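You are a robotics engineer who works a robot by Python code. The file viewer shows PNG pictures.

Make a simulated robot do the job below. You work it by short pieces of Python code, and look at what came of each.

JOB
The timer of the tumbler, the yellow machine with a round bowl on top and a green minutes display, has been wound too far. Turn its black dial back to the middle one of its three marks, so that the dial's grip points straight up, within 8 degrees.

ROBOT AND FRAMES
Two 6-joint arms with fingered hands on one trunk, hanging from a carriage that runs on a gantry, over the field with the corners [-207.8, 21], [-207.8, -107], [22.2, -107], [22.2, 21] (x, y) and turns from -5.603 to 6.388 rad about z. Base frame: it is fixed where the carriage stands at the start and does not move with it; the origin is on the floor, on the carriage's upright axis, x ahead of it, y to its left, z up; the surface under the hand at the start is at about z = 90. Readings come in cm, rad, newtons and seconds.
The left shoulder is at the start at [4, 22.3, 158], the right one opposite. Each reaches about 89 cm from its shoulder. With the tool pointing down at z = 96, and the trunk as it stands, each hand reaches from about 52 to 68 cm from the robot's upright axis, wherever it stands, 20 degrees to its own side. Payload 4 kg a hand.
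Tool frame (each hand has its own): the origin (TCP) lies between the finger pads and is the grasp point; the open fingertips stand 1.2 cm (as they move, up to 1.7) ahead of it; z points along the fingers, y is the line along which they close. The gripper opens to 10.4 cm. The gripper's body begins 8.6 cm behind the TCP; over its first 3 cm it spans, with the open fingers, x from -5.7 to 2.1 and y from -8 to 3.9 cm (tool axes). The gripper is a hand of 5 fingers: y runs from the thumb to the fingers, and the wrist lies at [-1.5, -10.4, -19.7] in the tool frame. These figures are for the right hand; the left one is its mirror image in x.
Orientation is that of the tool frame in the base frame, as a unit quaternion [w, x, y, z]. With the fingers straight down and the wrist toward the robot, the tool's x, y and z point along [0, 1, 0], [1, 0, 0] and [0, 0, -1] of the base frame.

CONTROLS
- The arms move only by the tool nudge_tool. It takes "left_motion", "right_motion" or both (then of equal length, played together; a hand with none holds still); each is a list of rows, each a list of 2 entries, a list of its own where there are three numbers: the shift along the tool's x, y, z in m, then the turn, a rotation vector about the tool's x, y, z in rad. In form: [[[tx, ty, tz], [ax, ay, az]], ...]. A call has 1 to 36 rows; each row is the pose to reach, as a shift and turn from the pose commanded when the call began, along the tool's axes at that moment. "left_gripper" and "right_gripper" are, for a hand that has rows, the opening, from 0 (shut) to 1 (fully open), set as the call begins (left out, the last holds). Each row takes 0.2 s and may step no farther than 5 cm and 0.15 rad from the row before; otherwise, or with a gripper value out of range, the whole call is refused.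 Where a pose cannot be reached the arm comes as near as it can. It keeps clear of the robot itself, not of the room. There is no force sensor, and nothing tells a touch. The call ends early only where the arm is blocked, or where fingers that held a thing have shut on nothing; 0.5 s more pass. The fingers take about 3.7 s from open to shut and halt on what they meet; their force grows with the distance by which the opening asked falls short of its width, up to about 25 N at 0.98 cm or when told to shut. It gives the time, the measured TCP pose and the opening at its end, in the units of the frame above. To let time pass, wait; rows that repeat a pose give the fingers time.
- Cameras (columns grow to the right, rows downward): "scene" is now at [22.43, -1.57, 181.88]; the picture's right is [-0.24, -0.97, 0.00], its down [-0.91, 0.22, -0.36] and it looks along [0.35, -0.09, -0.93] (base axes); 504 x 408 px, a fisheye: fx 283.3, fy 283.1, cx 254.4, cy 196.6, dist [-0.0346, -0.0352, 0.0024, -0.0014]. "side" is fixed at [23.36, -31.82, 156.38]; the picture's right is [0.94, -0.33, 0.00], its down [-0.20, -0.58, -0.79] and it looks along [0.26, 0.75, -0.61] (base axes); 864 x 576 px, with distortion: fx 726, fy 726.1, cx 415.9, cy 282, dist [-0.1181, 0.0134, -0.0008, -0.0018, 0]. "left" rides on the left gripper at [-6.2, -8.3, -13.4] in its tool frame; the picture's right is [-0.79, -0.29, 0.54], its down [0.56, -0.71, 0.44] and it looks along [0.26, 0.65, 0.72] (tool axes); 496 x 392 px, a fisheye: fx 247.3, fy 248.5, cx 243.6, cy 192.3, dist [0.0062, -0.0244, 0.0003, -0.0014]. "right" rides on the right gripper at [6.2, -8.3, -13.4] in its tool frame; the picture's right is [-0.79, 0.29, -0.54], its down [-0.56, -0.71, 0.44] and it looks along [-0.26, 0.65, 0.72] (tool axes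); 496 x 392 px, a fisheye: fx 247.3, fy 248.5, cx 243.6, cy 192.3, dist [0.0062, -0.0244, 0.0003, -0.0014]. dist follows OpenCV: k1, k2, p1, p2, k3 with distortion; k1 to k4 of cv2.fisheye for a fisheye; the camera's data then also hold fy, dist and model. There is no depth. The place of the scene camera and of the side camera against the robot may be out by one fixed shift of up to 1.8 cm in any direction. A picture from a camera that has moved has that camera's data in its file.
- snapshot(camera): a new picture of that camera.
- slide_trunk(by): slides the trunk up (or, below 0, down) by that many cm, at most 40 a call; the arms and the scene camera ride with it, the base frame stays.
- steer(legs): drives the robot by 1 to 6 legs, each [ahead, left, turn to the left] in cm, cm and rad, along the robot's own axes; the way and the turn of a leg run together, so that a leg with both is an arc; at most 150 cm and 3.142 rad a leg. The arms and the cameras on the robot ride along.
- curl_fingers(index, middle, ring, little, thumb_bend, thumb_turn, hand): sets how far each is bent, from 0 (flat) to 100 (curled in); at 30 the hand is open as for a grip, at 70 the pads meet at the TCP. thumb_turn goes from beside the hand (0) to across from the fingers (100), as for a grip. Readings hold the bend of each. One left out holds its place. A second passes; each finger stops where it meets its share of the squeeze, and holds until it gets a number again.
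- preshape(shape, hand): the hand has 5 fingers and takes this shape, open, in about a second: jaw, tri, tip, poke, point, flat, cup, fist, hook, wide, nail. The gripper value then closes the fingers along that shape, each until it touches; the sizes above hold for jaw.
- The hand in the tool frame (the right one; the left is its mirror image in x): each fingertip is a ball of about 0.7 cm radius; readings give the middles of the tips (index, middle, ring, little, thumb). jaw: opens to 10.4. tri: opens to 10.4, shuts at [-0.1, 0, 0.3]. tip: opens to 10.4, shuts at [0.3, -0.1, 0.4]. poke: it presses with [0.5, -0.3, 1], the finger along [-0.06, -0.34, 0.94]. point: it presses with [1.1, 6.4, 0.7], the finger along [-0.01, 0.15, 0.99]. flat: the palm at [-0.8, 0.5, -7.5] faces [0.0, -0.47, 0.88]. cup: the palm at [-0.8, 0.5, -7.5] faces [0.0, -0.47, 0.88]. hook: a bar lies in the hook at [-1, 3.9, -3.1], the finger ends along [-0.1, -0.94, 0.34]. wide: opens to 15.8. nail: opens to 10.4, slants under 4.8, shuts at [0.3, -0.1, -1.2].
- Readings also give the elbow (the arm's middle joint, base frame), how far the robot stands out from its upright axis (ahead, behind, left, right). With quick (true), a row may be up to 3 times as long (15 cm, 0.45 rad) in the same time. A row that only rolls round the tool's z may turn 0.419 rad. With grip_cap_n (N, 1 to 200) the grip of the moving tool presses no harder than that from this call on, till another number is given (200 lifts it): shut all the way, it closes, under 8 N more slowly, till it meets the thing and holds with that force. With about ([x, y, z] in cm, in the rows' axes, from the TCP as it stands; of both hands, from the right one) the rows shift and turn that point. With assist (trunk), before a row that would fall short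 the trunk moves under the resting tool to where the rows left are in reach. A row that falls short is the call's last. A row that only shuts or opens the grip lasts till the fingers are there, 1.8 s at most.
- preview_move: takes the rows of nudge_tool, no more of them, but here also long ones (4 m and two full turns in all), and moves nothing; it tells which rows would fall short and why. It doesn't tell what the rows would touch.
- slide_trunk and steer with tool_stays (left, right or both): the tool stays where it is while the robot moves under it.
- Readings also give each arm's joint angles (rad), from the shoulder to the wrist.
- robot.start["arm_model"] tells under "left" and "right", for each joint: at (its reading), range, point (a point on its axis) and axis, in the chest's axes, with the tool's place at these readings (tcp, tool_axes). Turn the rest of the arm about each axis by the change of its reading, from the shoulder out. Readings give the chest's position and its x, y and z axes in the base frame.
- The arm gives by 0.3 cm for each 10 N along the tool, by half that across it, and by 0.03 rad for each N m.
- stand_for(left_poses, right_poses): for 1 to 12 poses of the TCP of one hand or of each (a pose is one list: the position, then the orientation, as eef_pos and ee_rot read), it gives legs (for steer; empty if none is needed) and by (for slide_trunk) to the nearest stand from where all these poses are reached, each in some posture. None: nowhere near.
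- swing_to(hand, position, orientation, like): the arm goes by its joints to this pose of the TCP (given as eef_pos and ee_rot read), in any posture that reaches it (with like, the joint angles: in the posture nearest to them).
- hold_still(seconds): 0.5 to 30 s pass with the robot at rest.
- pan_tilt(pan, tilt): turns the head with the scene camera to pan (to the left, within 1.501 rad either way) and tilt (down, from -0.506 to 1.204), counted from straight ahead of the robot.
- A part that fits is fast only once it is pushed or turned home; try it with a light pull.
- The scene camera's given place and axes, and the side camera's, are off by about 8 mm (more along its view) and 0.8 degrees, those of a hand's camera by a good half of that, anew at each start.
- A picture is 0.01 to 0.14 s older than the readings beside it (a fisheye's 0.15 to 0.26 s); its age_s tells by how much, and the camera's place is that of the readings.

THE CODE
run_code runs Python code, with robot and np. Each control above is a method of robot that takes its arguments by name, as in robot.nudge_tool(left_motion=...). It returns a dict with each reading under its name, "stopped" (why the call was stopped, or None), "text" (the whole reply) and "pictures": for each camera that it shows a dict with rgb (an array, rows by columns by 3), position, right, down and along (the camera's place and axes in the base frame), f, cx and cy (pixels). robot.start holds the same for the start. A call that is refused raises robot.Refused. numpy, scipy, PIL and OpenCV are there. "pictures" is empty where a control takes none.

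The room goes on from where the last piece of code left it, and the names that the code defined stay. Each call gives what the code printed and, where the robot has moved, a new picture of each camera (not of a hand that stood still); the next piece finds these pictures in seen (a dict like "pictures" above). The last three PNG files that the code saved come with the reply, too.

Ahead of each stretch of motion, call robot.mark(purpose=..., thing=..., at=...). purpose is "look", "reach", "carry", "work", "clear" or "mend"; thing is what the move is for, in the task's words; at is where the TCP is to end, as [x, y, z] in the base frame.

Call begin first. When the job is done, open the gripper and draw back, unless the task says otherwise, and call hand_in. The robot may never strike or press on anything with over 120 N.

Request:
begin()

```text
The code runs in /workdir/runs/start0.
t: 0.0
left_eef_pos: [41.31, 34.96, 118.15]
left_ee_rot: [0.0, 0.707, 0.707, 0.0]
left_width: 10.35
left_shape: jaw
left_bend: [30.0, 30.0, 30.0, 30.0, 30.0, 98.0]
left_fingertips: [[-1.09, 5.79, 0.33], [1.01, 5.93, 0.37], [3.11, 5.92, -0.03], [5.48, 5.55, -1.76], [0.07, -5.84, 0.17]]
left_joint angles: [-0.202, 0.476, 0.0, 2.236, 0.316, -1.342, 0.295]
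left_elbow: [0.59, 38.21, 127.3]
right_eef_pos: [62.06, -5.49, 98.02]
right_ee_rot: [0.004, 0.709, 0.705, -0.002]
right_width: 10.37
right_shape: jaw
right_bend: [30.0, 30.0, 30.0, 30.0, 30.0, 98.0]
right_fingertips: [[1.15, 5.83, 0.32], [-0.95, 5.92, 0.35], [-3.11, 5.93, 0.04], [-5.47, 5.48, -1.77], [0.05, -5.84, 0.23]]
right_joint angles: [0.545, -0.159, 0.0, 0.719, 2.861, 0.635, -2.929]
right_elbow: [24.16, -16.74, 130.29]
trunk travel left (down, up): [-75.3, 4.7]
robot x, y, heading: [0.29, -0.29, 0.002]
stands out: [69.7, 9.4, 45.2, 28.7]
chest position: [0.08, 0.05, 158.01]
chest axes: [[1.0, 0.0, 0.0], [0.0, 1.0, 0.0], [0.0, 0.0, 1.0]]
head pan, tilt: [-0.241, 1.201]
at 0 s; pictures: scene, right, left, side
```

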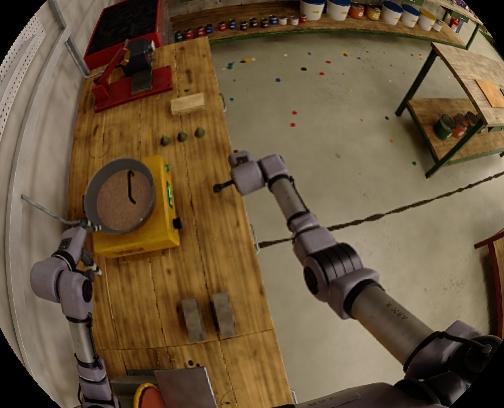

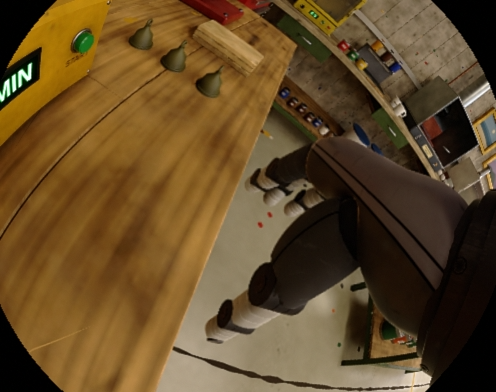

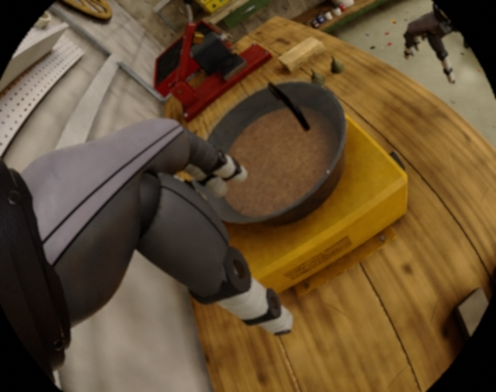

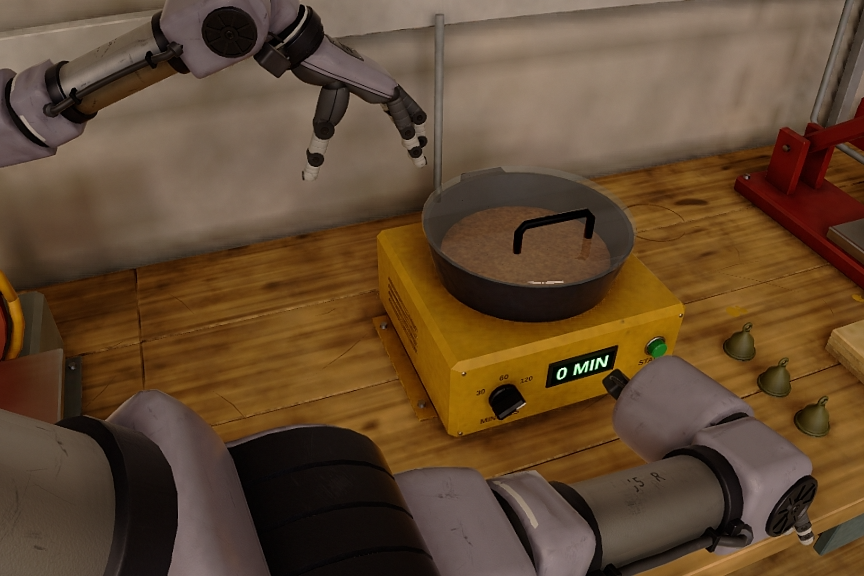

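```python
from PIL import Image
import cv2
S=robot.start
print(S.keys())
for k,p in S['pictures'].items():
    print(k,{a:b for a,b in p.items() if a!='rgb'})
print(S['arm_model'])
def crop(p,x0,y0,x1,y1,s,name):
    im=Image.fromarray(np.asarray(p['rgb']).astype(np.uint8)).crop((x0,y0,x1,y1)).resize(((x1-x0)*s,(y1-y0)*s),Image.BICUBIC); im.save(name)
P=S['pictures']
crop(P['side'],460,355,560,445,10,'a.png')
crop(P['scene'],130,140,230,270,8,'b.png')
crop(P['side'],360,200,720,460,3,'c.png')
```

```text
dict_keys(['stopped', 'text', 't', 'left_eef_pos', 'left_ee_rot', 'left_width', 'left_shape', 'left_bend', 'left_fingertips', 'left_joint angles', 'left_elbow', 'right_eef_pos', 'right_ee_rot', 'right_width', 'right_shape', 'right_bend', 'right_fingertips', 'right_joint angles', 'right_elbow', 'trunk travel left (down, up)', 'robot x, y, heading', 'stands out', 'chest position', 'chest axes', 'head pan, tilt', 'pictures', 'arm_model'])
scene {'position': array([ 22.43,  -1.57, 181.88]), 'right': array([-0.2379, -0.9713,  0.    ]), 'down': array([-0.9053,  0.2217, -0.3624]), 'along': array([ 0.352 , -0.0862, -0.932 ]), 'f': 283.3, 'cx': 254.4, 'cy': 196.6, 'fy': 283.1, 'dist': array([-0.0346, -0.0352,  0.0024, -0.0014]), 'model': 'fisheye', 'age_s': 0.222}
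right {'position': array([ 53.78,   0.83, 111.37]), 'right': array([ 0.2837, -0.7863,  0.549 ]), 'down': array([-0.7086, -0.5576, -0.4325]), 'along': array([ 0.6461, -0.2663, -0.7153]), 'f': 247.3, 'cx': 243.6, 'cy': 192.3, 'fy': 248.5, 'dist': array([ 0.0062, -0.0244,  0.0003, -0.0014]), 'model': 'fisheye', 'age_s': 0.235}
left {'position': array([ 32.86,  28.74, 131.45]), 'right': array([-0.2891, -0.7887, -0.5427]), 'down': array([-0.7061,  0.5585, -0.4354]), 'along': array([ 0.6464,  0.2572, -0.7183]), 'f': 247.3, 'cx': 243.6, 'cy': 192.3, 'fy': 248.5, 'dist': array([ 0.0062, -0.0244,  0.0003, -0.0014]), 'model': 'fisheye', 'age_s': 0.162}
side {'position': array([ 23.36, -31.82, 156.38]), 'right': array([ 0.945, -0.327,  0.   ]), 'down': array([-0.2004, -0.5794, -0.79  ]), 'along': array([ 0.2583,  0.7466, -0.6131]), 'f': 726.0, 'cx': 415.9, 'cy': 282.0, 'fy': 726.1, 'dist': array([-0.1181,  0.0134, -0.0008, -0.0018,  0.    ]), 'model': 'radial', 'age_s': 0.118}
{'left': {'at': [-0.20176, 0.4756, 0.0, 2.23612, 0.31625, -1.34233, 0.29444], 'range': [[-1.15192, 2.96706], [-0.40143, 2.56563], [0.0, 0.0], [0.03491, 2.51327], [-2.86234, 2.86234], [-2.00713, 2.00713], [-3.00197, 3.00197]], 'point': [[4.0, 15.23, 0.0], [4.0, 22.3, 0.0], [2.16, 27.03, -8.99], [0.83, 38.06, -30.58], [10.95, 36.35, -29.27], [30.89, 36.4, -20.19], [34.2, 36.4, -24.59]], 'axis': [[0.0, -1.0, 0.0], [0.9797, 0.0, -0.2004], [0.0, 0.0, 0.0], [-0.0918, -0.889, -0.4486], [-0.8807, 0.2827, -0.3801], [-0.2318, -0.957, -0.1747], [-0.6018, -0.0001, 0.7986]], 'slides': [False, False, False, False, False, False, False], 'tcp': [41.34, 34.9, -39.92], 'tool_axes': [[-0.0001, 1.0, 0.0], [1.0, 0.0001, 0.0], [0.0, 0.0, -1.0]]}, 'right': {'at': [0.54542, -0.15795, 0.0, 0.7196, 2.8599, 0.63495, -2.92901], 'range':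 [[-1.15192, 2.96706], [-0.40143, 2.56563], [0.0, 0.0], [0.03491, 2.51327], [-2.86234, 2.86234], [-2.00713, 2.00713], [-3.00197, 3.00197]], 'point': [[4.0, -15.24, 0.0], [4.0, -22.3, 0.0], [9.29, -20.67, -8.71], [24.22, -16.88, -27.48], [32.67, -15.4, -33.24], [51.58, -6.8, -40.24], [54.89, -6.85, -44.62]], 'axis': [[0.0, -1.0, 0.0], [-0.8549, 0.0, -0.5188], [0.0, 0.0, 0.0], [0.0816, -0.9875, -0.1345], [0.9487, 0.1183, -0.2931], [-0.1633, 0.9775, -0.1339], [0.6033, -0.0085, -0.7974]], 'slides': [False, False, False, False, False, False, False], 'tcp': [62.06, -5.49, -59.95], 'tool_axes': [[0.005, 1.0, -0.0068], [1.0, -0.005, 0.0019], [0.0019, -0.0068, -1.0]]}}
at 0 s; pictures: a.png, b.png, c.png
```

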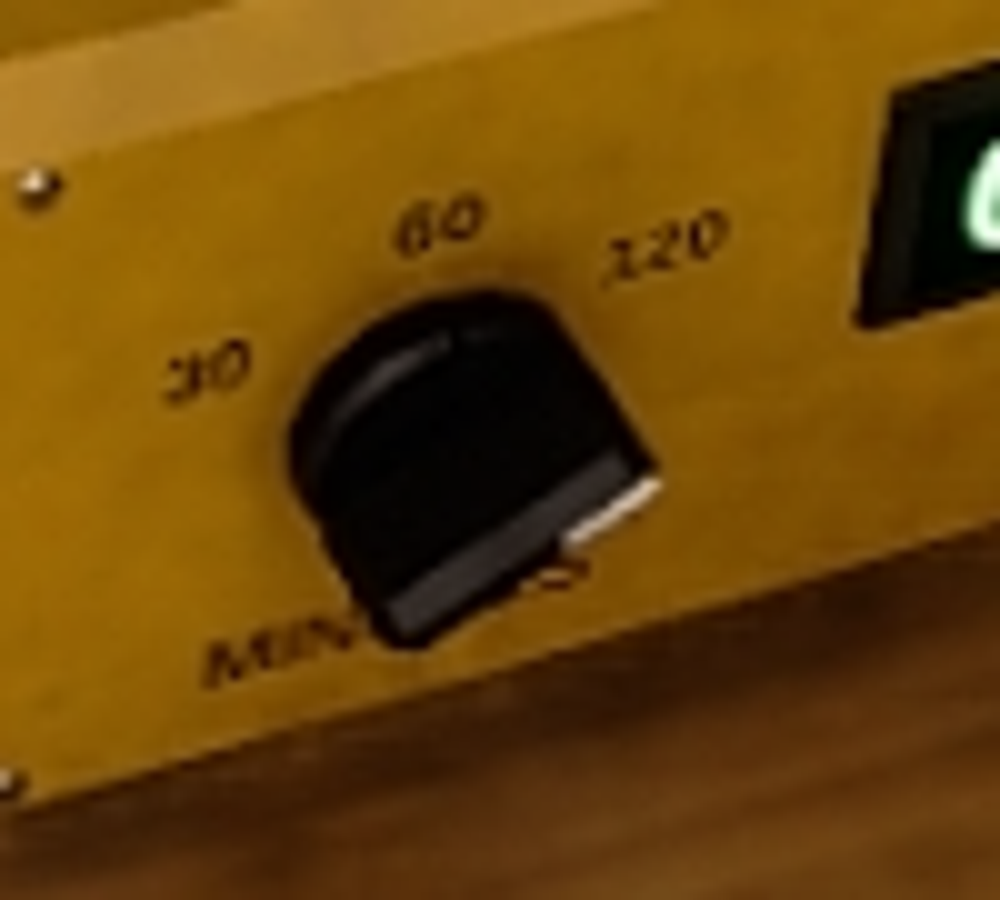

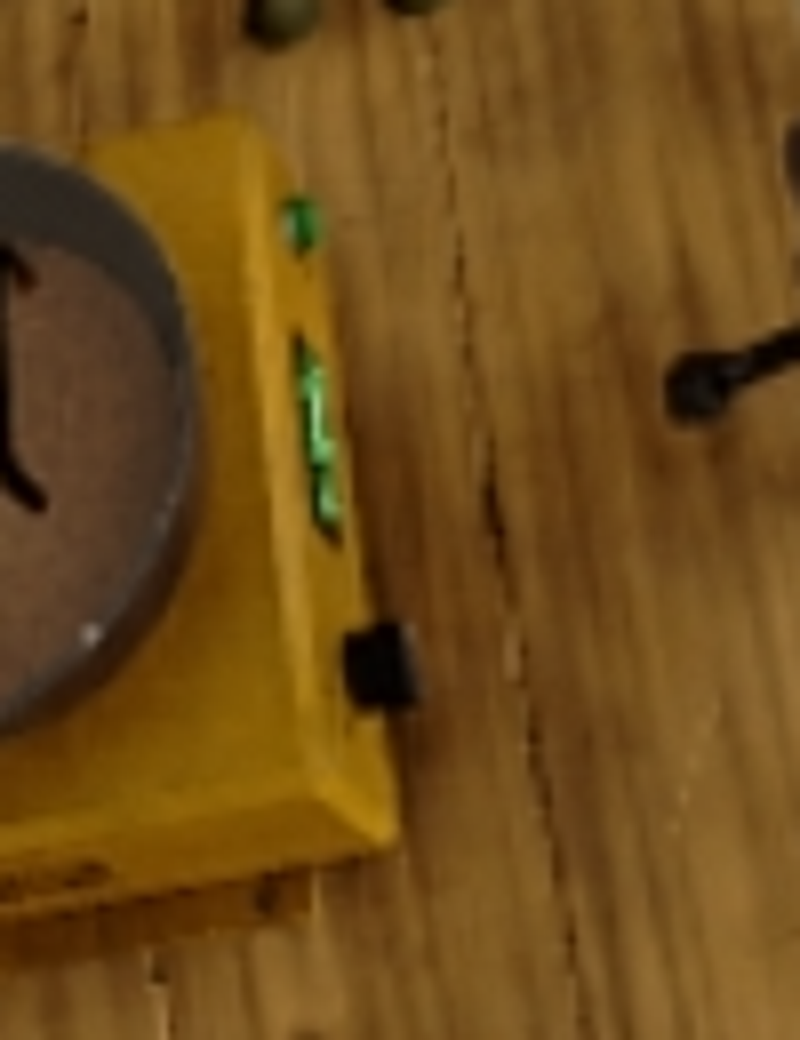

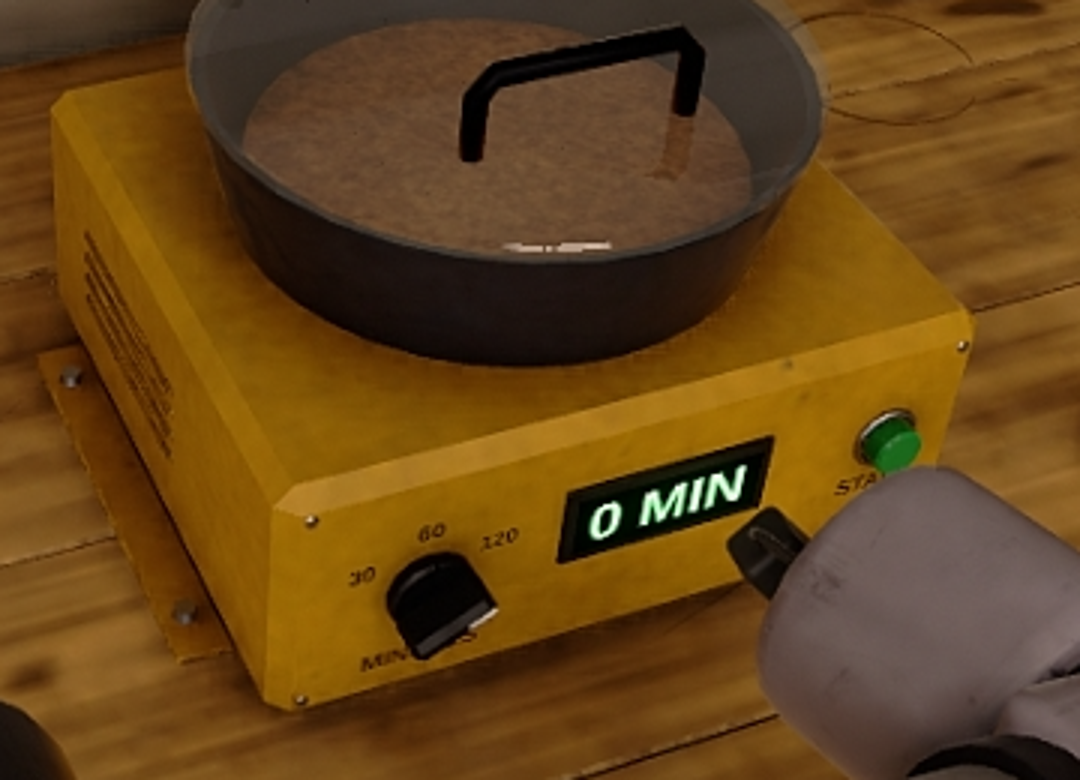

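```python
from scipy.spatial.transform import Rotation as Rot
def K(p): return np.array([[p['f'],0,p['cx']],[0,p.get('fy',p['f']),p['cy']],[0,0,1.]])
def RM(p):
    M=np.array([p['right'],p['down'],p['along']]).T
    u,s,vt=np.linalg.svd(M); return u@vt
def ray(p,uv):
    pt=np.array(uv,float).reshape(1,1,2)
    if p['model']=='fisheye': n=cv2.fisheye.undistortPoints(pt,K(p),np.array(p['dist']).reshape(4,1))
    else: n=cv2.undistortPoints(pt,K(p),np.array(p['dist']))
    d=RM(p)@np.array([*n.ravel(),1]); return np.array(p['position'],float),d/np.linalg.norm(d)
def proj(p,X):
    X=np.atleast_2d(X).astype(float); c=(X-p['position'])@RM(p)
    if p['model']=='fisheye': uv,_=cv2.fisheye.projectPoints(c.reshape(-1,1,3),np.zeros(3),np.zeros(3),K(p),np.array(p['dist']).reshape(4,1))
    else: uv,_=cv2.projectPoints(c.reshape(-1,1,3),np.zeros(3),np.zeros(3),K(p),np.array(p['dist']))
    return uv.reshape(-1,2)
def tri(obs):
    A=np.zeros((3,3));b=np.zeros(3);rs=[ray(p,uv) for p,uv in obs]
    for o,d in rs:
        M=np.eye(3)-np.outer(d,d);A+=M;b+=M@o
    X=np.linalg.solve(A,b)
    return X,[round(float(np.linalg.norm(np.cross(X-o,d))),2) for o,d in rs]
def onplane(p,uv,n,c):
    o,d=ray(p,uv); n=np.array(n,float); return o+d*((c-o@n)/(d@n))
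def cc(x,y,x0,y0,s): return (x0+(x+.5)/s-.5,y0+(y+.5)/s-.5)
sa=lambda x,y:cc(x,y,460,355,10); sb=lambda x,y:cc(x,y,130,140,8); sc=lambda x,y:cc(x,y,360,200,3)
np.set_printoptions(precision=2,suppress=True)
print('button',tri([(P['side'],sc(897,450)),(P['scene'],sb(310,224)),(P['right'],(86,42))]))
print('button',tri([(P['side'],sc(897,450)),(P['scene'],sb(310,224))]))
print('button',tri([(P['side'],sc(897,450)),(P['right'],(86,42))]))
print('corner bottom',tri([(P['side'],sc(285,710)),(P['scene'],sb(395,838))]))
print('corner top',tri([(P['side'],sc(285,495)),(P['scene'],sb(318,785))]))
print('corner top r',tri([(P['side'],sc(966,310)),(P['scene'],sb(243,118))]))
print('white tip',tri([(P['side'],sa(655,480)),(P['scene'],sb(410,625))]))
crop(P['right'],0,0,140,150,6,'a.png')
crop(P['left'],300,100,440,260,6,'b.png')
```

```text
button (array([71.89, 17.54, 96.72]), [0.79, 0.54, 0.63])
button (array([70.8 , 16.86, 98.7 ]), [0.36, 0.36])
button (array([74.65, 20.57, 93.64]), [0.53, 0.53])
corner bottom (array([45.81, 18.62, 91.19]), [0.24, 0.24])
corner top (array([ 45.35,  18.6 , 102.91]), [0.23, 0.23])
corner top r (array([ 73.38,  18.04, 104.19]), [0.33, 0.33])
white tip (array([52.35, 15.04, 98.21]), [0.25, 0.25])
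at 0 s; pictures: a.png, b.png
```

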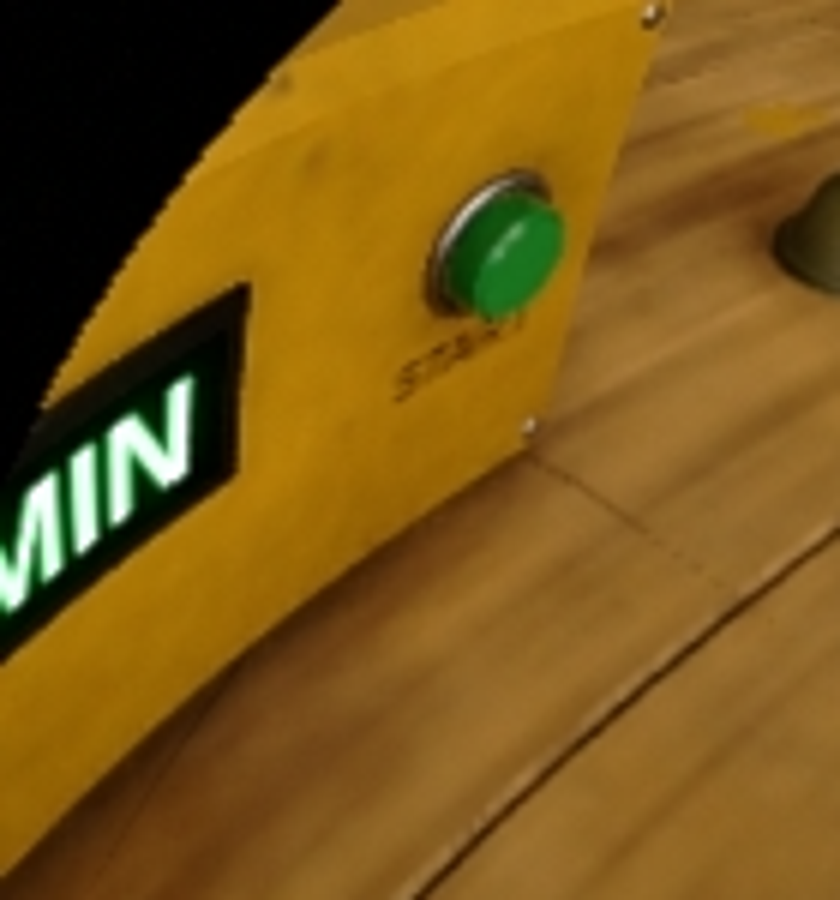

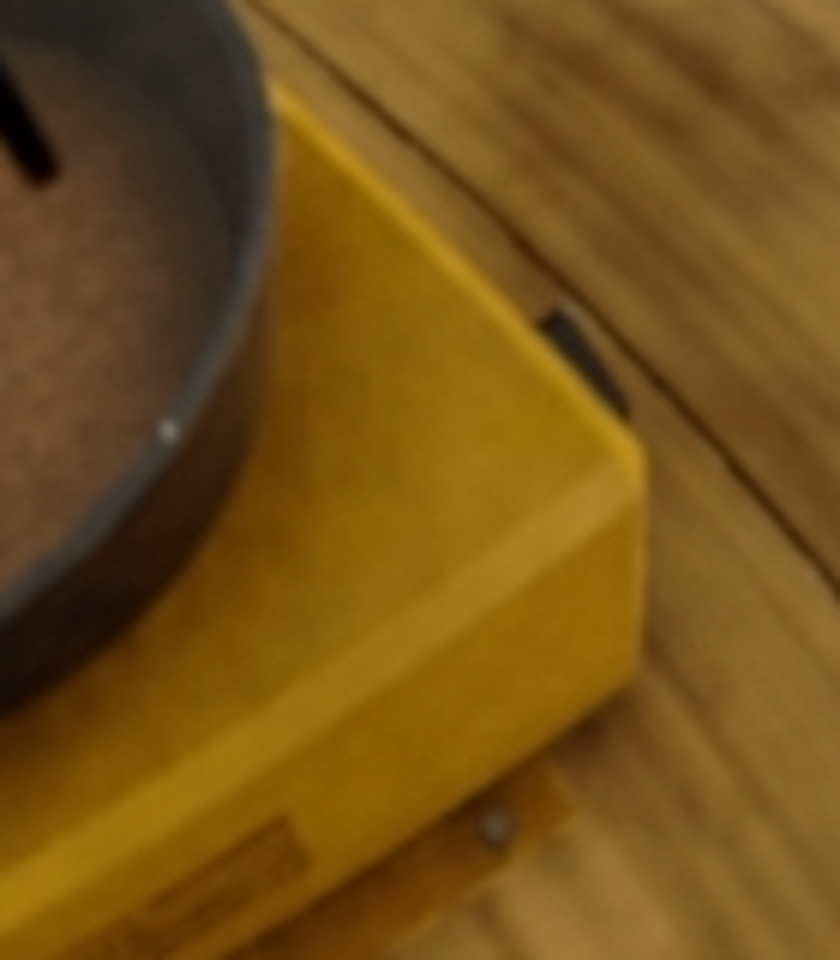

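```python
crop(P['side'],700,300,864,560,5,'a.png')
crop(P['right'],110,0,310,130,5,'b.png')
crop(P['left'],240,10,400,150,6,'c.png')
```

```text
at 0 s; pictures: a.png, b.png, c.png
```

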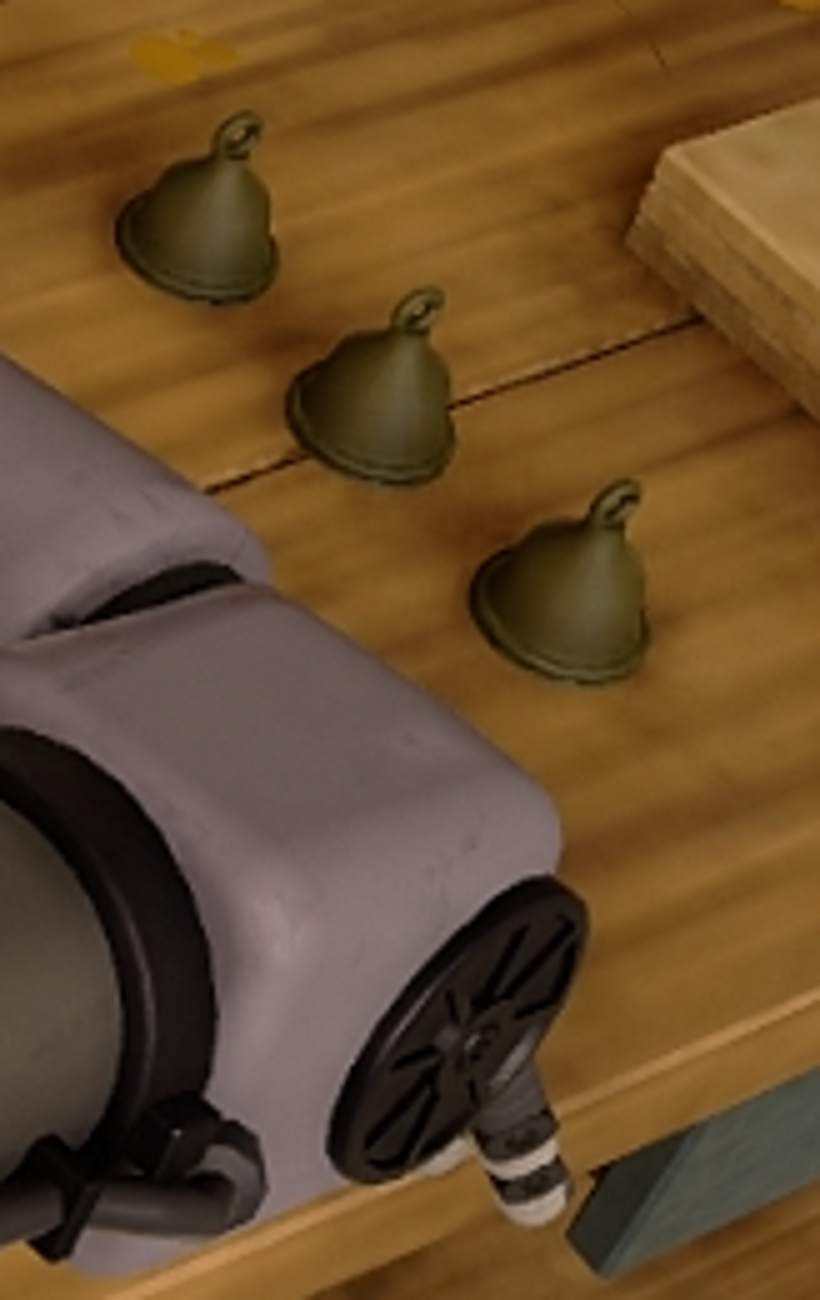

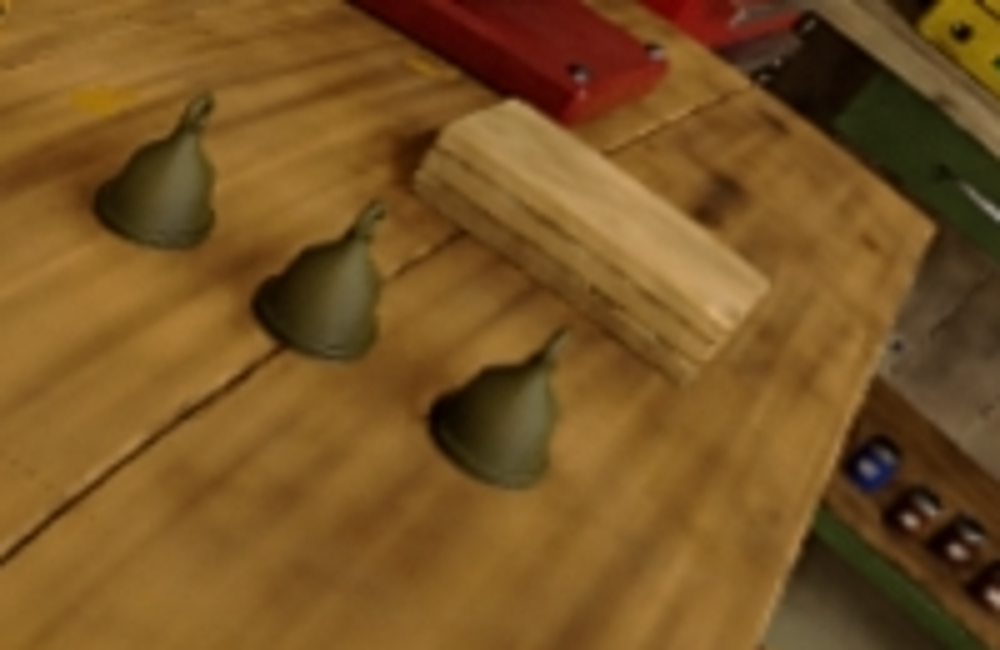

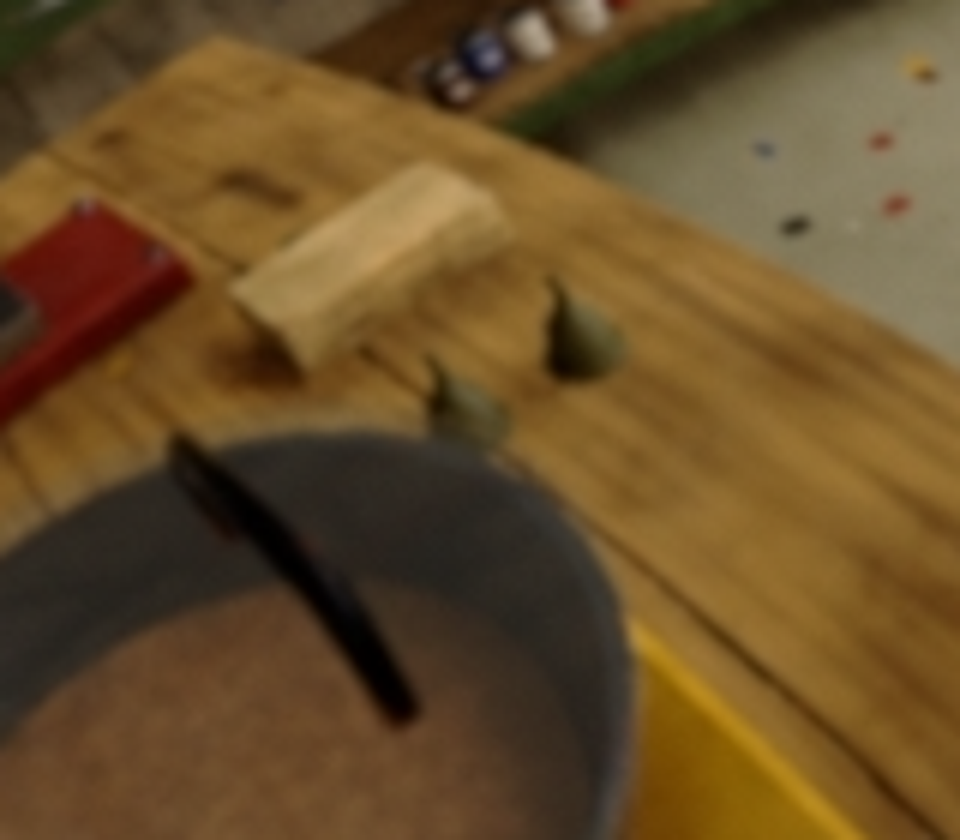

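```python
crop(P['scene'],110,80,230,215,8,'a.png')
crop(P['side'],290,110,450,200,6,'b.png')
im=np.asarray(P['side']['rgb']).astype(float)[370:430,478:538]
im=(255*(im/255)**0.45).astype(np.uint8)
Image.fromarray(im).resize((960,960),Image.BICUBIC).save('c.png')
```

```text
at 0 s; pictures: a.png, b.png, c.png
```

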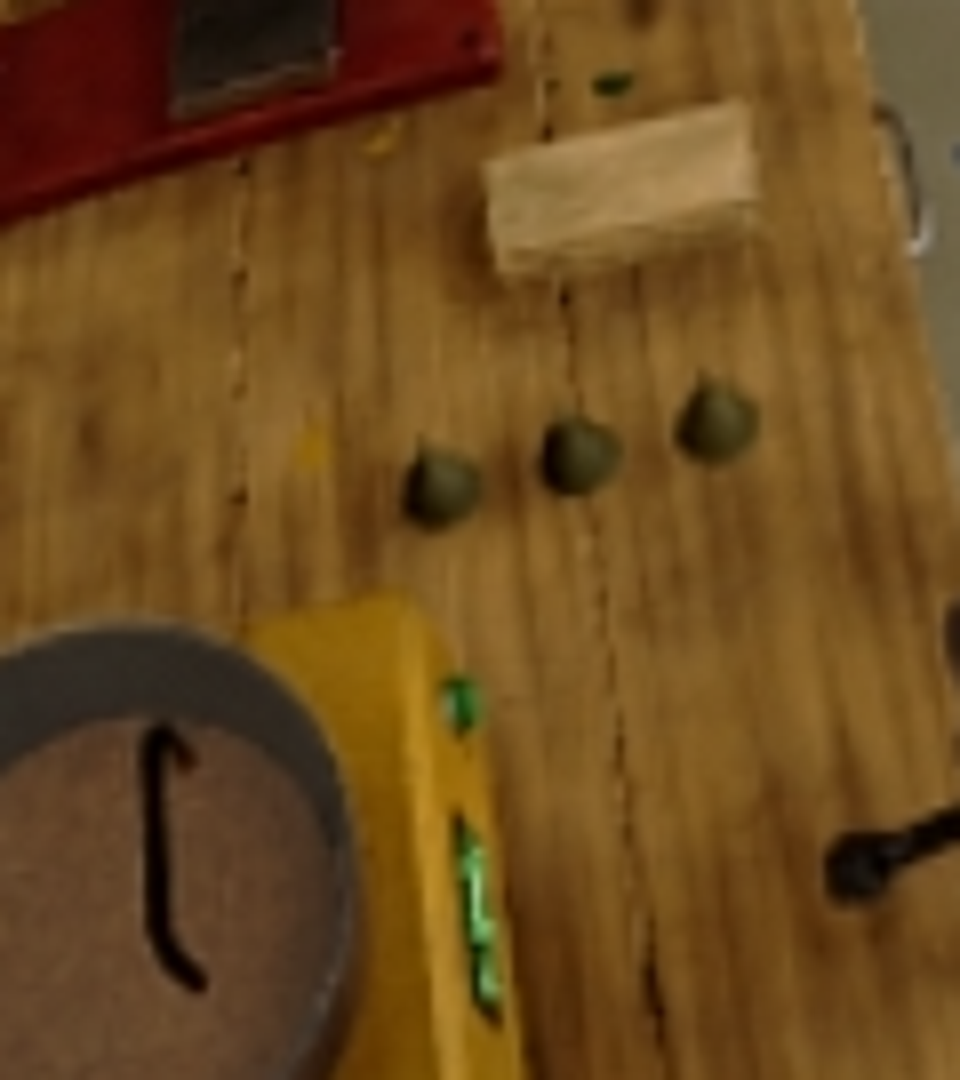

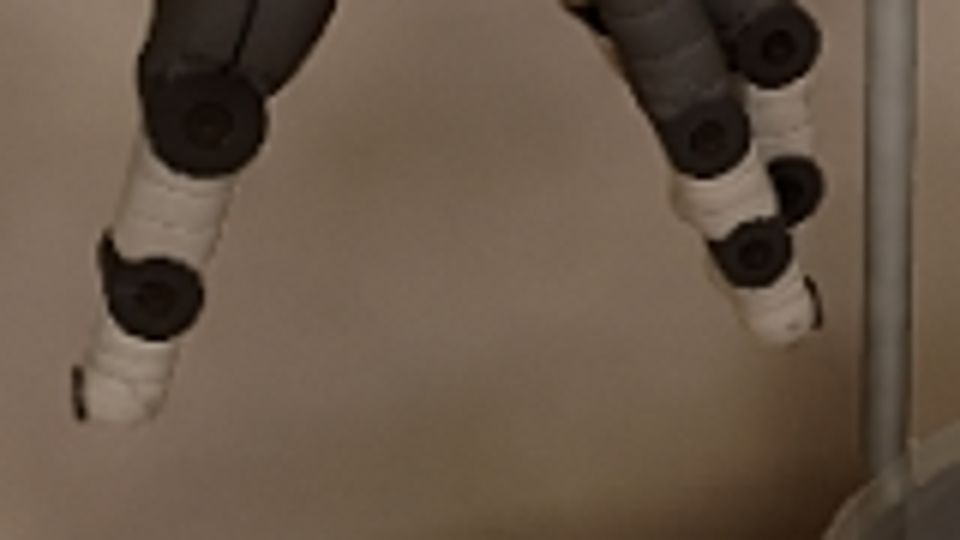

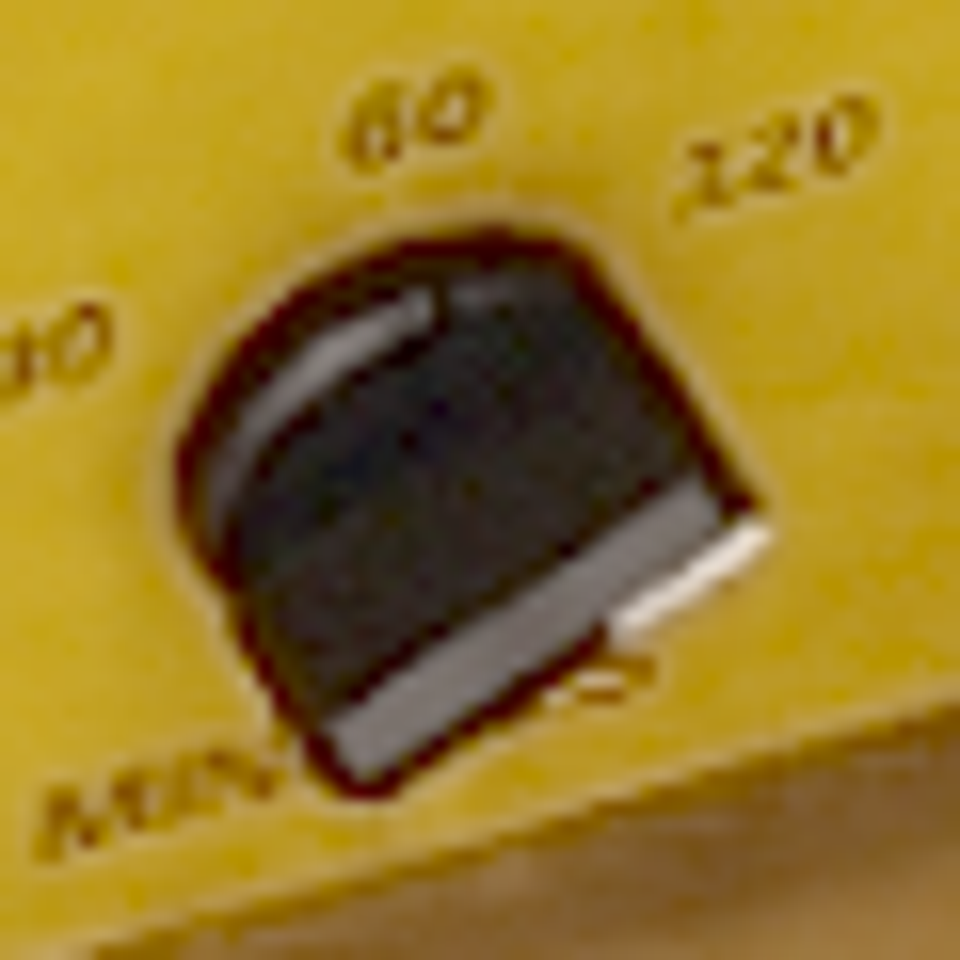

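```python
from scipy.optimize import least_squares
def q2R(q): return Rot.from_quat([q[1],q[2],q[3],q[0]]).as_matrix()
def R2q(R): q=Rot.from_matrix(R).as_quat(); return [float(q[3]),*map(float,q[:3])]
def tipw(r,h,i): return np.array(r[h+'_eef_pos'])+q2R(r[h+'_ee_rot'])@np.array(r[h+'_fingertips'][i])
s2=lambda x,y:cc(x,y,700,300,5); r2=lambda x,y:cc(x,y,110,0,5); l2=lambda x,y:cc(x,y,240,10,6)
r1=lambda x,y:cc(x,y,0,0,6); l1=lambda x,y:cc(x,y,300,100,6); c2=lambda x,y:cc(x,y,110,80,8); s3=lambda x,y:cc(x,y,290,110,6)
s4=lambda x,y:cc(x,y,478,370,16)
OBS={
'bell1':{'side':s2(238,136),'right':r2(199,110),'scene':c2(424,447)},
'bell2':{'side':s2(418,312),'right':r2(371,218),'left':l2(433,368)},
'bell3':{'side':s2(616,504),'right':r2(556,344),'left':l2(555,290),'scene':c2(706,382)},
'spot':{'side':s2(170,57),'right':r2(98,102),'scene':c2(313,450)},
'blk':{'side':s2(628,240),'right':r2(413,185),'left':l2(305,372),'scene':c2(505,280)},
'btn':{'side':sc(899,452),'right':r1(520,265),'scene':sb(311,224)},
'scrTR':{'side':sc(962,346),'right':r1(653,15)},
'dispTR':{'side':sc(773,437),'right':r1(250,283)},
'flscr':{'side':sc(185,612),'left':l1(495,826),'scene':sb(266,900)},
'foot':{'side':sc(471,156),'left':l2(403,714),'scene':c2(200,985)},
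'corner':{'right':r2(936,228),'left':l2(215,36),'scene':(207.5,36.5)},
'white':{'side':s4(765,530),'left':l1(567,300),'scene':sb(408,625)},
}
KN=[('side',s3(122,388),tipw(S,'left',4)),('side',s3(780,312),tipw(S,'left',0)),('side',s2(532,1195),tipw(S,'right',3))]
for c,uv,X in KN: print(uv,proj(P[c],X))
def adj(p,d):
    q=dict(p); M=Rot.from_rotvec(d[3:]).as_matrix()@RM(p)
    q['position']=np.array(p['position'])+d[:3]; q['right'],q['down'],q['along']=M.T; return q
cams=['side','scene','right','left']; names=list(OBS)
X0=np.array([tri([(P[c],uv) for c,uv in OBS[n].items()])[0] for n in names])
def res(v):
    C={c:adj(P[c],v[6*i:6*i+6]) for i,c in enumerate(cams)}; X=v[24:].reshape(-1,3); r=[]
    for i,c in enumerate(cams):
        r+=list(v[6*i:6*i+3]/(0.8 if i<2 else 0.3))+list(v[6*i+3:6*i+6]/(0.009 if i<2 else 0.006))
    for n,x in zip(names,X):
        for c,uv in OBS[n].items(): r+=list((proj(C[c],x)[0]-uv)/0.7)
    for c,uv,x in KN: r+=list((proj(C[c],x)[0]-uv)/2)
    r.append((X[names.index('spot')][2]-90)/0.5)
    return np.array(r)
sol=least_squares(res,np.r_[np.zeros(24),X0.ravel()],loss='soft_l1')
print(sol.cost); print(sol.x[:24].reshape(4,6)*[1,1,1,57,57,57])
for n,x in zip(names,sol.x[24:].reshape(-1,3)): print(n,x)
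C={c:adj(P[c],sol.x[6*i:6*i+6]) for i,c in enumerate(cams)}
XX=dict(zip(names,sol.x[24:].reshape(-1,3)))
yf=XX['scrTR'][1]+.1
for n,uv in dict(scrTL=sa(38,187),scrBL=sc(301,700),scrTR=sc(962,346),m60=sa(440,225),m30=sa(207,372),m120=sa(665,248)).items(): print(n,onplane(C['side'],uv,[0,1,0],yf))
for n,uv in dict(w1=s4(765,530),w0=s4(615,630),e0=s4(345,755),e1=s4(710,500)).items(): print(n,onplane(C['side'],uv,[0,1,0],XX['white'][1]))
print('bottom edge',onplane(C['side'],sa(30,805),[0,0,1],90),onplane(C['side'],sc(735,585),[0,0,1],90),onplane(C['right'],r1(525,450),[0,0,1],90),onplane(C['right'],r1(5,870),[0,0,1],90))
print('bench edge',[onplane(C['scene'],uv,[0,0,1],90) for uv in [(208,37),(250,225),(275,330),(293,400)]])
print('blocks',[onplane(C['scene'],uv,[0,0,1],93) for uv in [(182,300),(197,298),(212,295),(227,292),(235,334),(190,342)]])
```

```text
(309.9166666666667, 174.25) [[317.5  179.74]]
(419.58333333333337, 161.58333333333334) [[424.65 168.46]]
(806.0, 538.6) [[803.81 545.96]]
9.336735737272713
[[ 0.08  0.18 -0.97  0.03  0.11 -0.56]
 [ 0.51 -0.26 -0.81 -0.16  0.31  0.92]
 [-0.11  0.34  0.35  0.08 -0.37 -0.2 ]
 [-0.03  0.17  0.2   0.09  0.12  0.11]]
bell1 [87.49 19.15 94.07]
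bell2 [87.52 12.11 93.98]
bell3 [87.49  5.05 94.02]
spot [92.3  26.14 89.82]
blk [99.28 14.96 90.14]
btn [71.58 17.25 96.7 ]
scrTR [ 74.18  18.1  100.79]
dispTR [65.88 18.15 98.6 ]
flscr [44.02 24.39 90.59]
foot [ 55.64  25.89 109.14]
corner [152.84  -5.77  89.26]
white [52.58 15.03 97.11]
scrTL [ 46.46  18.2  100.72]
scrBL [46.47 18.2  91.06]
scrTR [ 74.24  18.2  100.72]
m60 [51.34 18.2  98.46]
m30 [48.63 18.2  97.11]
m120 [54.24 18.2  97.08]
w1 [52.59 15.03 97.1 ]
w0 [51.52 15.03 96.51]
e0 [49.54 15.03 96.01]
e1 [52.12 15.03 97.57]
bottom edge [47.01 18.64 90.  ] [65.98 18.46 90.  ] [74.5  18.57 90.  ] [60.  18.7 90. ]
bench edge [array([150.97,  -6.1 ,  90.  ]), array([47.37, -6.27, 90.  ]), array([11.56, -6.27, 90.  ]), array([-15.38,  -6.42,  90.  ])]
blocks [array([27.01, 20.1 , 93.  ]), array([26.87, 15.17, 93.  ]), array([26.97, 10.3 , 93.  ]), array([27.02,  5.52, 93.  ]), array([13.39,  6.04, 93.  ]), array([13.1 , 20.53, 93.  ])]
at 0 s; pictures: none, as the robot has not moved
```

```python
AM=S['arm_model']
def fk(h,q,chest,pts=False):
    m=AM[h]; R=np.eye(3); t=np.zeros(3); J=[]
    for i in range(7):
        p=np.array(m['point'][i]); a=np.array(m['axis'][i]); J.append(R@p+t+chest)
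        if np.linalg.norm(a)<.5: continue
        Ri=Rot.from_rotvec(a/np.linalg.norm(a)*(q[i]-m['at'][i])).as_matrix()
        t=R@(p-Ri@p)+t; R=R@Ri
    o=(R@np.array(m['tcp'])+t+chest, R@np.array(m['tool_axes']).T)
    return (*o,np.array(J)) if pts else o
idx=[0,1,3,4,5,6]
def ik(h,p,R,chest,q0):
    rg=np.array(AM[h]['range'])[idx]
    def f(v):
        q=np.zeros(7);q[idx]=v; pp,RR=fk(h,q,chest); return np.r_[pp-p,30*Rot.from_matrix(RR@R.T).as_rotvec()]
    s=least_squares(f,np.clip(np.array(q0)[idx],rg[:,0]+1e-4,rg[:,1]-1e-4),bounds=(rg[:,0],rg[:,1]))
    q=np.zeros(7);q[idx]=s.x; return q,round(float(np.linalg.norm(s.fun)),2)
def Rg(a,t=30,u=0):
    a,t,u=np.radians([a,t,u])
    R0=np.array([[0,np.sin(t),np.cos(t)],[1,0,0],[0,np.cos(t),-np.sin(t)]]).T
    return Rot.from_rotvec([0,a,0]).as_matrix()@R0@Rot.from_rotvec([-u,0,0]).as_matrix()
G=np.array([51.35,16.1,96.0])
print(Rg(60))
for dx,dz in [(0,0),(0,-4),(0,-8),(0,-12),(8,0),(12,0)]:
    ch=np.array([.08+dx,.05,158+dz]); print('dx,dz',dx,dz)
    for a,back in [(60,7),(60,0),(30,0),(0,0)]:
        print(a,back,*ik('right',G-[0,back,0],Rg(a),ch,[.5,-.1,0,.8,0,-.6,0]),*ik('right',G-[0,back,0],Rg(a),ch,S['right_joint angles']))
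    print('left',ik('left',np.array(S['left_eef_pos']),q2R(S['left_ee_rot']),ch,S['left_joint angles']))
print(robot.stand_for(right_poses=[[*map(float,G-[0,b,0]),*R2q(Rg(a))] for a,b in [(60,7),(60,0),(30,0),(0,0),(0,8)]])['text'])
```

```text
[[ 0.75  0.5  -0.43]
 [ 0.5   0.    0.87]
 [ 0.43 -0.87 -0.25]]
dx,dz 0 0
60 7 [ 0.7  -0.28  0.    0.29  0.64 -0.96  0.67] 3.68 [ 0.4  -0.4   0.    0.78  2.86  1.   -1.97] 20.32
60 0 [ 0.7  -0.38  0.    0.27  0.55 -0.87  0.76] 5.23 [ 0.73 -0.4   0.    0.03  2.86  0.43 -1.71] 18.69
30 0 [ 0.63 -0.38  0.    0.29  0.77 -0.55  0.19] 1.69 [ 0.67 -0.4   0.    0.03  2.86  0.08 -1.95] 13.06
0 0 [ 0.51 -0.31  0.    0.38  1.56 -0.46 -0.92] 1.16 [ 0.51 -0.31  0.    0.38  1.56 -0.46 -0.92] 1.16
left (array([-0.21,  0.48,  0.  ,  2.24,  0.32, -1.34,  0.3 ]), 0.0)
dx,dz 0 -4
60 7 [ 0.75 -0.28  0.    0.29  0.64 -1.03  0.69] 1.39 [ 0.37 -0.4   0.    0.96  2.86  1.18 -2.03] 20.2
60 0 [ 0.75 -0.39  0.    0.27  0.56 -0.93  0.79] 2.95 [ 0.76 -0.4   0.    0.03  2.86  0.47 -1.71] 19.21
30 0 [ 0.82 -0.37  0.    0.03  0.95 -0.51  0.06] 0.29 [ 0.7  -0.4   0.    0.03  2.86  0.09 -1.93] 13.46
0 0 [ 0.32 -0.39  0.    0.8   1.03 -0.52 -0.42] 0.0 [ 0.72 -0.29  0.    0.03  1.9  -0.52 -1.23] 0.76
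left (array([-0.17,  0.57,  0.  ,  2.33,  0.38, -1.43,  0.38]), 0.0)
dx,dz 0 -8
60 7 [ 0.64 -0.3   0.    0.61  0.56 -1.23  0.82] 0.0 [ 0.36 -0.4   0.    1.11  2.86  1.35 -2.08] 20.2
60 0 [ 0.8  -0.39  0.    0.27  0.56 -1.    0.82] 0.81 [ 0.54 -0.4   0.    0.66  2.86  1.   -1.92] 20.47
30 0 [ 0.46 -0.4   0.    0.78  0.55 -0.87  0.43] 2.21 [ 0.74 -0.4   0.    0.03  2.86  0.11 -1.91] 14.56
0 0 [ 0.27 -0.4   0.    0.97  0.91 -0.62 -0.28] 1.76 [ 0.76 -0.3   0.    0.03  1.86 -0.54 -1.16] 3.49
left (array([-0.13,  0.68,  0.  ,  2.4 ,  0.47, -1.51,  0.49]), 0.0)
dx,dz 0 -12
60 7 [ 0.54 -0.33  0.    0.9   0.49 -1.4   0.93] 0.0 [ 0.36 -0.4   0.    1.25  2.86  1.51 -2.13] 20.26
60 0 [ 0.98 -0.4   0.    0.03  0.66 -0.96  0.77] 0.72 [ 0.48 -0.4   0.    0.96  2.86  1.3  -2.03] 21.2
30 0 [ 0.43 -0.4   0.    0.95  0.53 -1.01  0.48] 3.82 [ 0.78 -0.4   0.    0.03  2.86  0.13 -1.9 ] 16.17
0 0 [ 0.24 -0.4   0.    1.11  0.85 -0.73 -0.19] 3.66 [ 0.8  -0.31  0.    0.03  1.8  -0.56 -1.07] 6.12
left (array([-0.09,  0.83,  0.  ,  2.47,  0.58, -1.55,  0.61]), 0.0)
dx,dz 8 0
60 7 [ 0.45 -0.3   0.    0.63  0.56 -1.11  0.7 ] 0.0 [ 0.22 -0.4   0.    1.01  2.86  1.13 -2.09] 19.29
60 0 [ 0.62 -0.39  0.    0.27  0.57 -0.88  0.69] 0.74 [ 0.63 -0.4   0.    0.03  2.86  0.39 -1.76] 17.9
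30 0 [ 0.29 -0.4   0.    0.75  0.63 -0.72  0.24] 1.5 [ 0.69 -0.36  0.    0.03  1.13 -0.48 -0.2 ] 1.98
0 0 [ 0.12 -0.39  0.    0.92  1.12 -0.53 -0.59] 0.0 [ 0.12 -0.39  0.    0.92  1.12 -0.53 -0.59] 0.0
left (array([-0.59,  0.75,  0.  ,  2.42,  0.25, -1.11,  0.61]), 0.0)
dx,dz 12 0
60 7 [ 0.26 -0.33  0.    0.92  0.48 -1.21  0.74] 0.0 [ 0.13 -0.4   0.    1.1   2.86  1.19 -2.14] 19.05
60 0 [ 0.42 -0.4   0.    0.56  0.5  -1.01  0.72] 1.02 [ 0.58 -0.4   0.    0.03  2.86  0.37 -1.78] 17.88
30 0 [ 0.16 -0.4   0.    0.9   0.64 -0.78  0.2 ] 2.76 [ 0.63 -0.36  0.    0.03  1.22 -0.5  -0.31] 3.88
0 0 [-0.   -0.4   0.    1.03  1.13 -0.58 -0.63] 0.71 [-0.   -0.4   0.    1.03  1.13 -0.58 -0.63] 0.71
left (array([-0.95,  1.13,  0.  ,  2.44, -0.03, -0.87,  1.15]), 0.1)
legs: [[0.0, 0.0, 0.262]]
by: -30.0
at 0 s; pictures: scene, side
```

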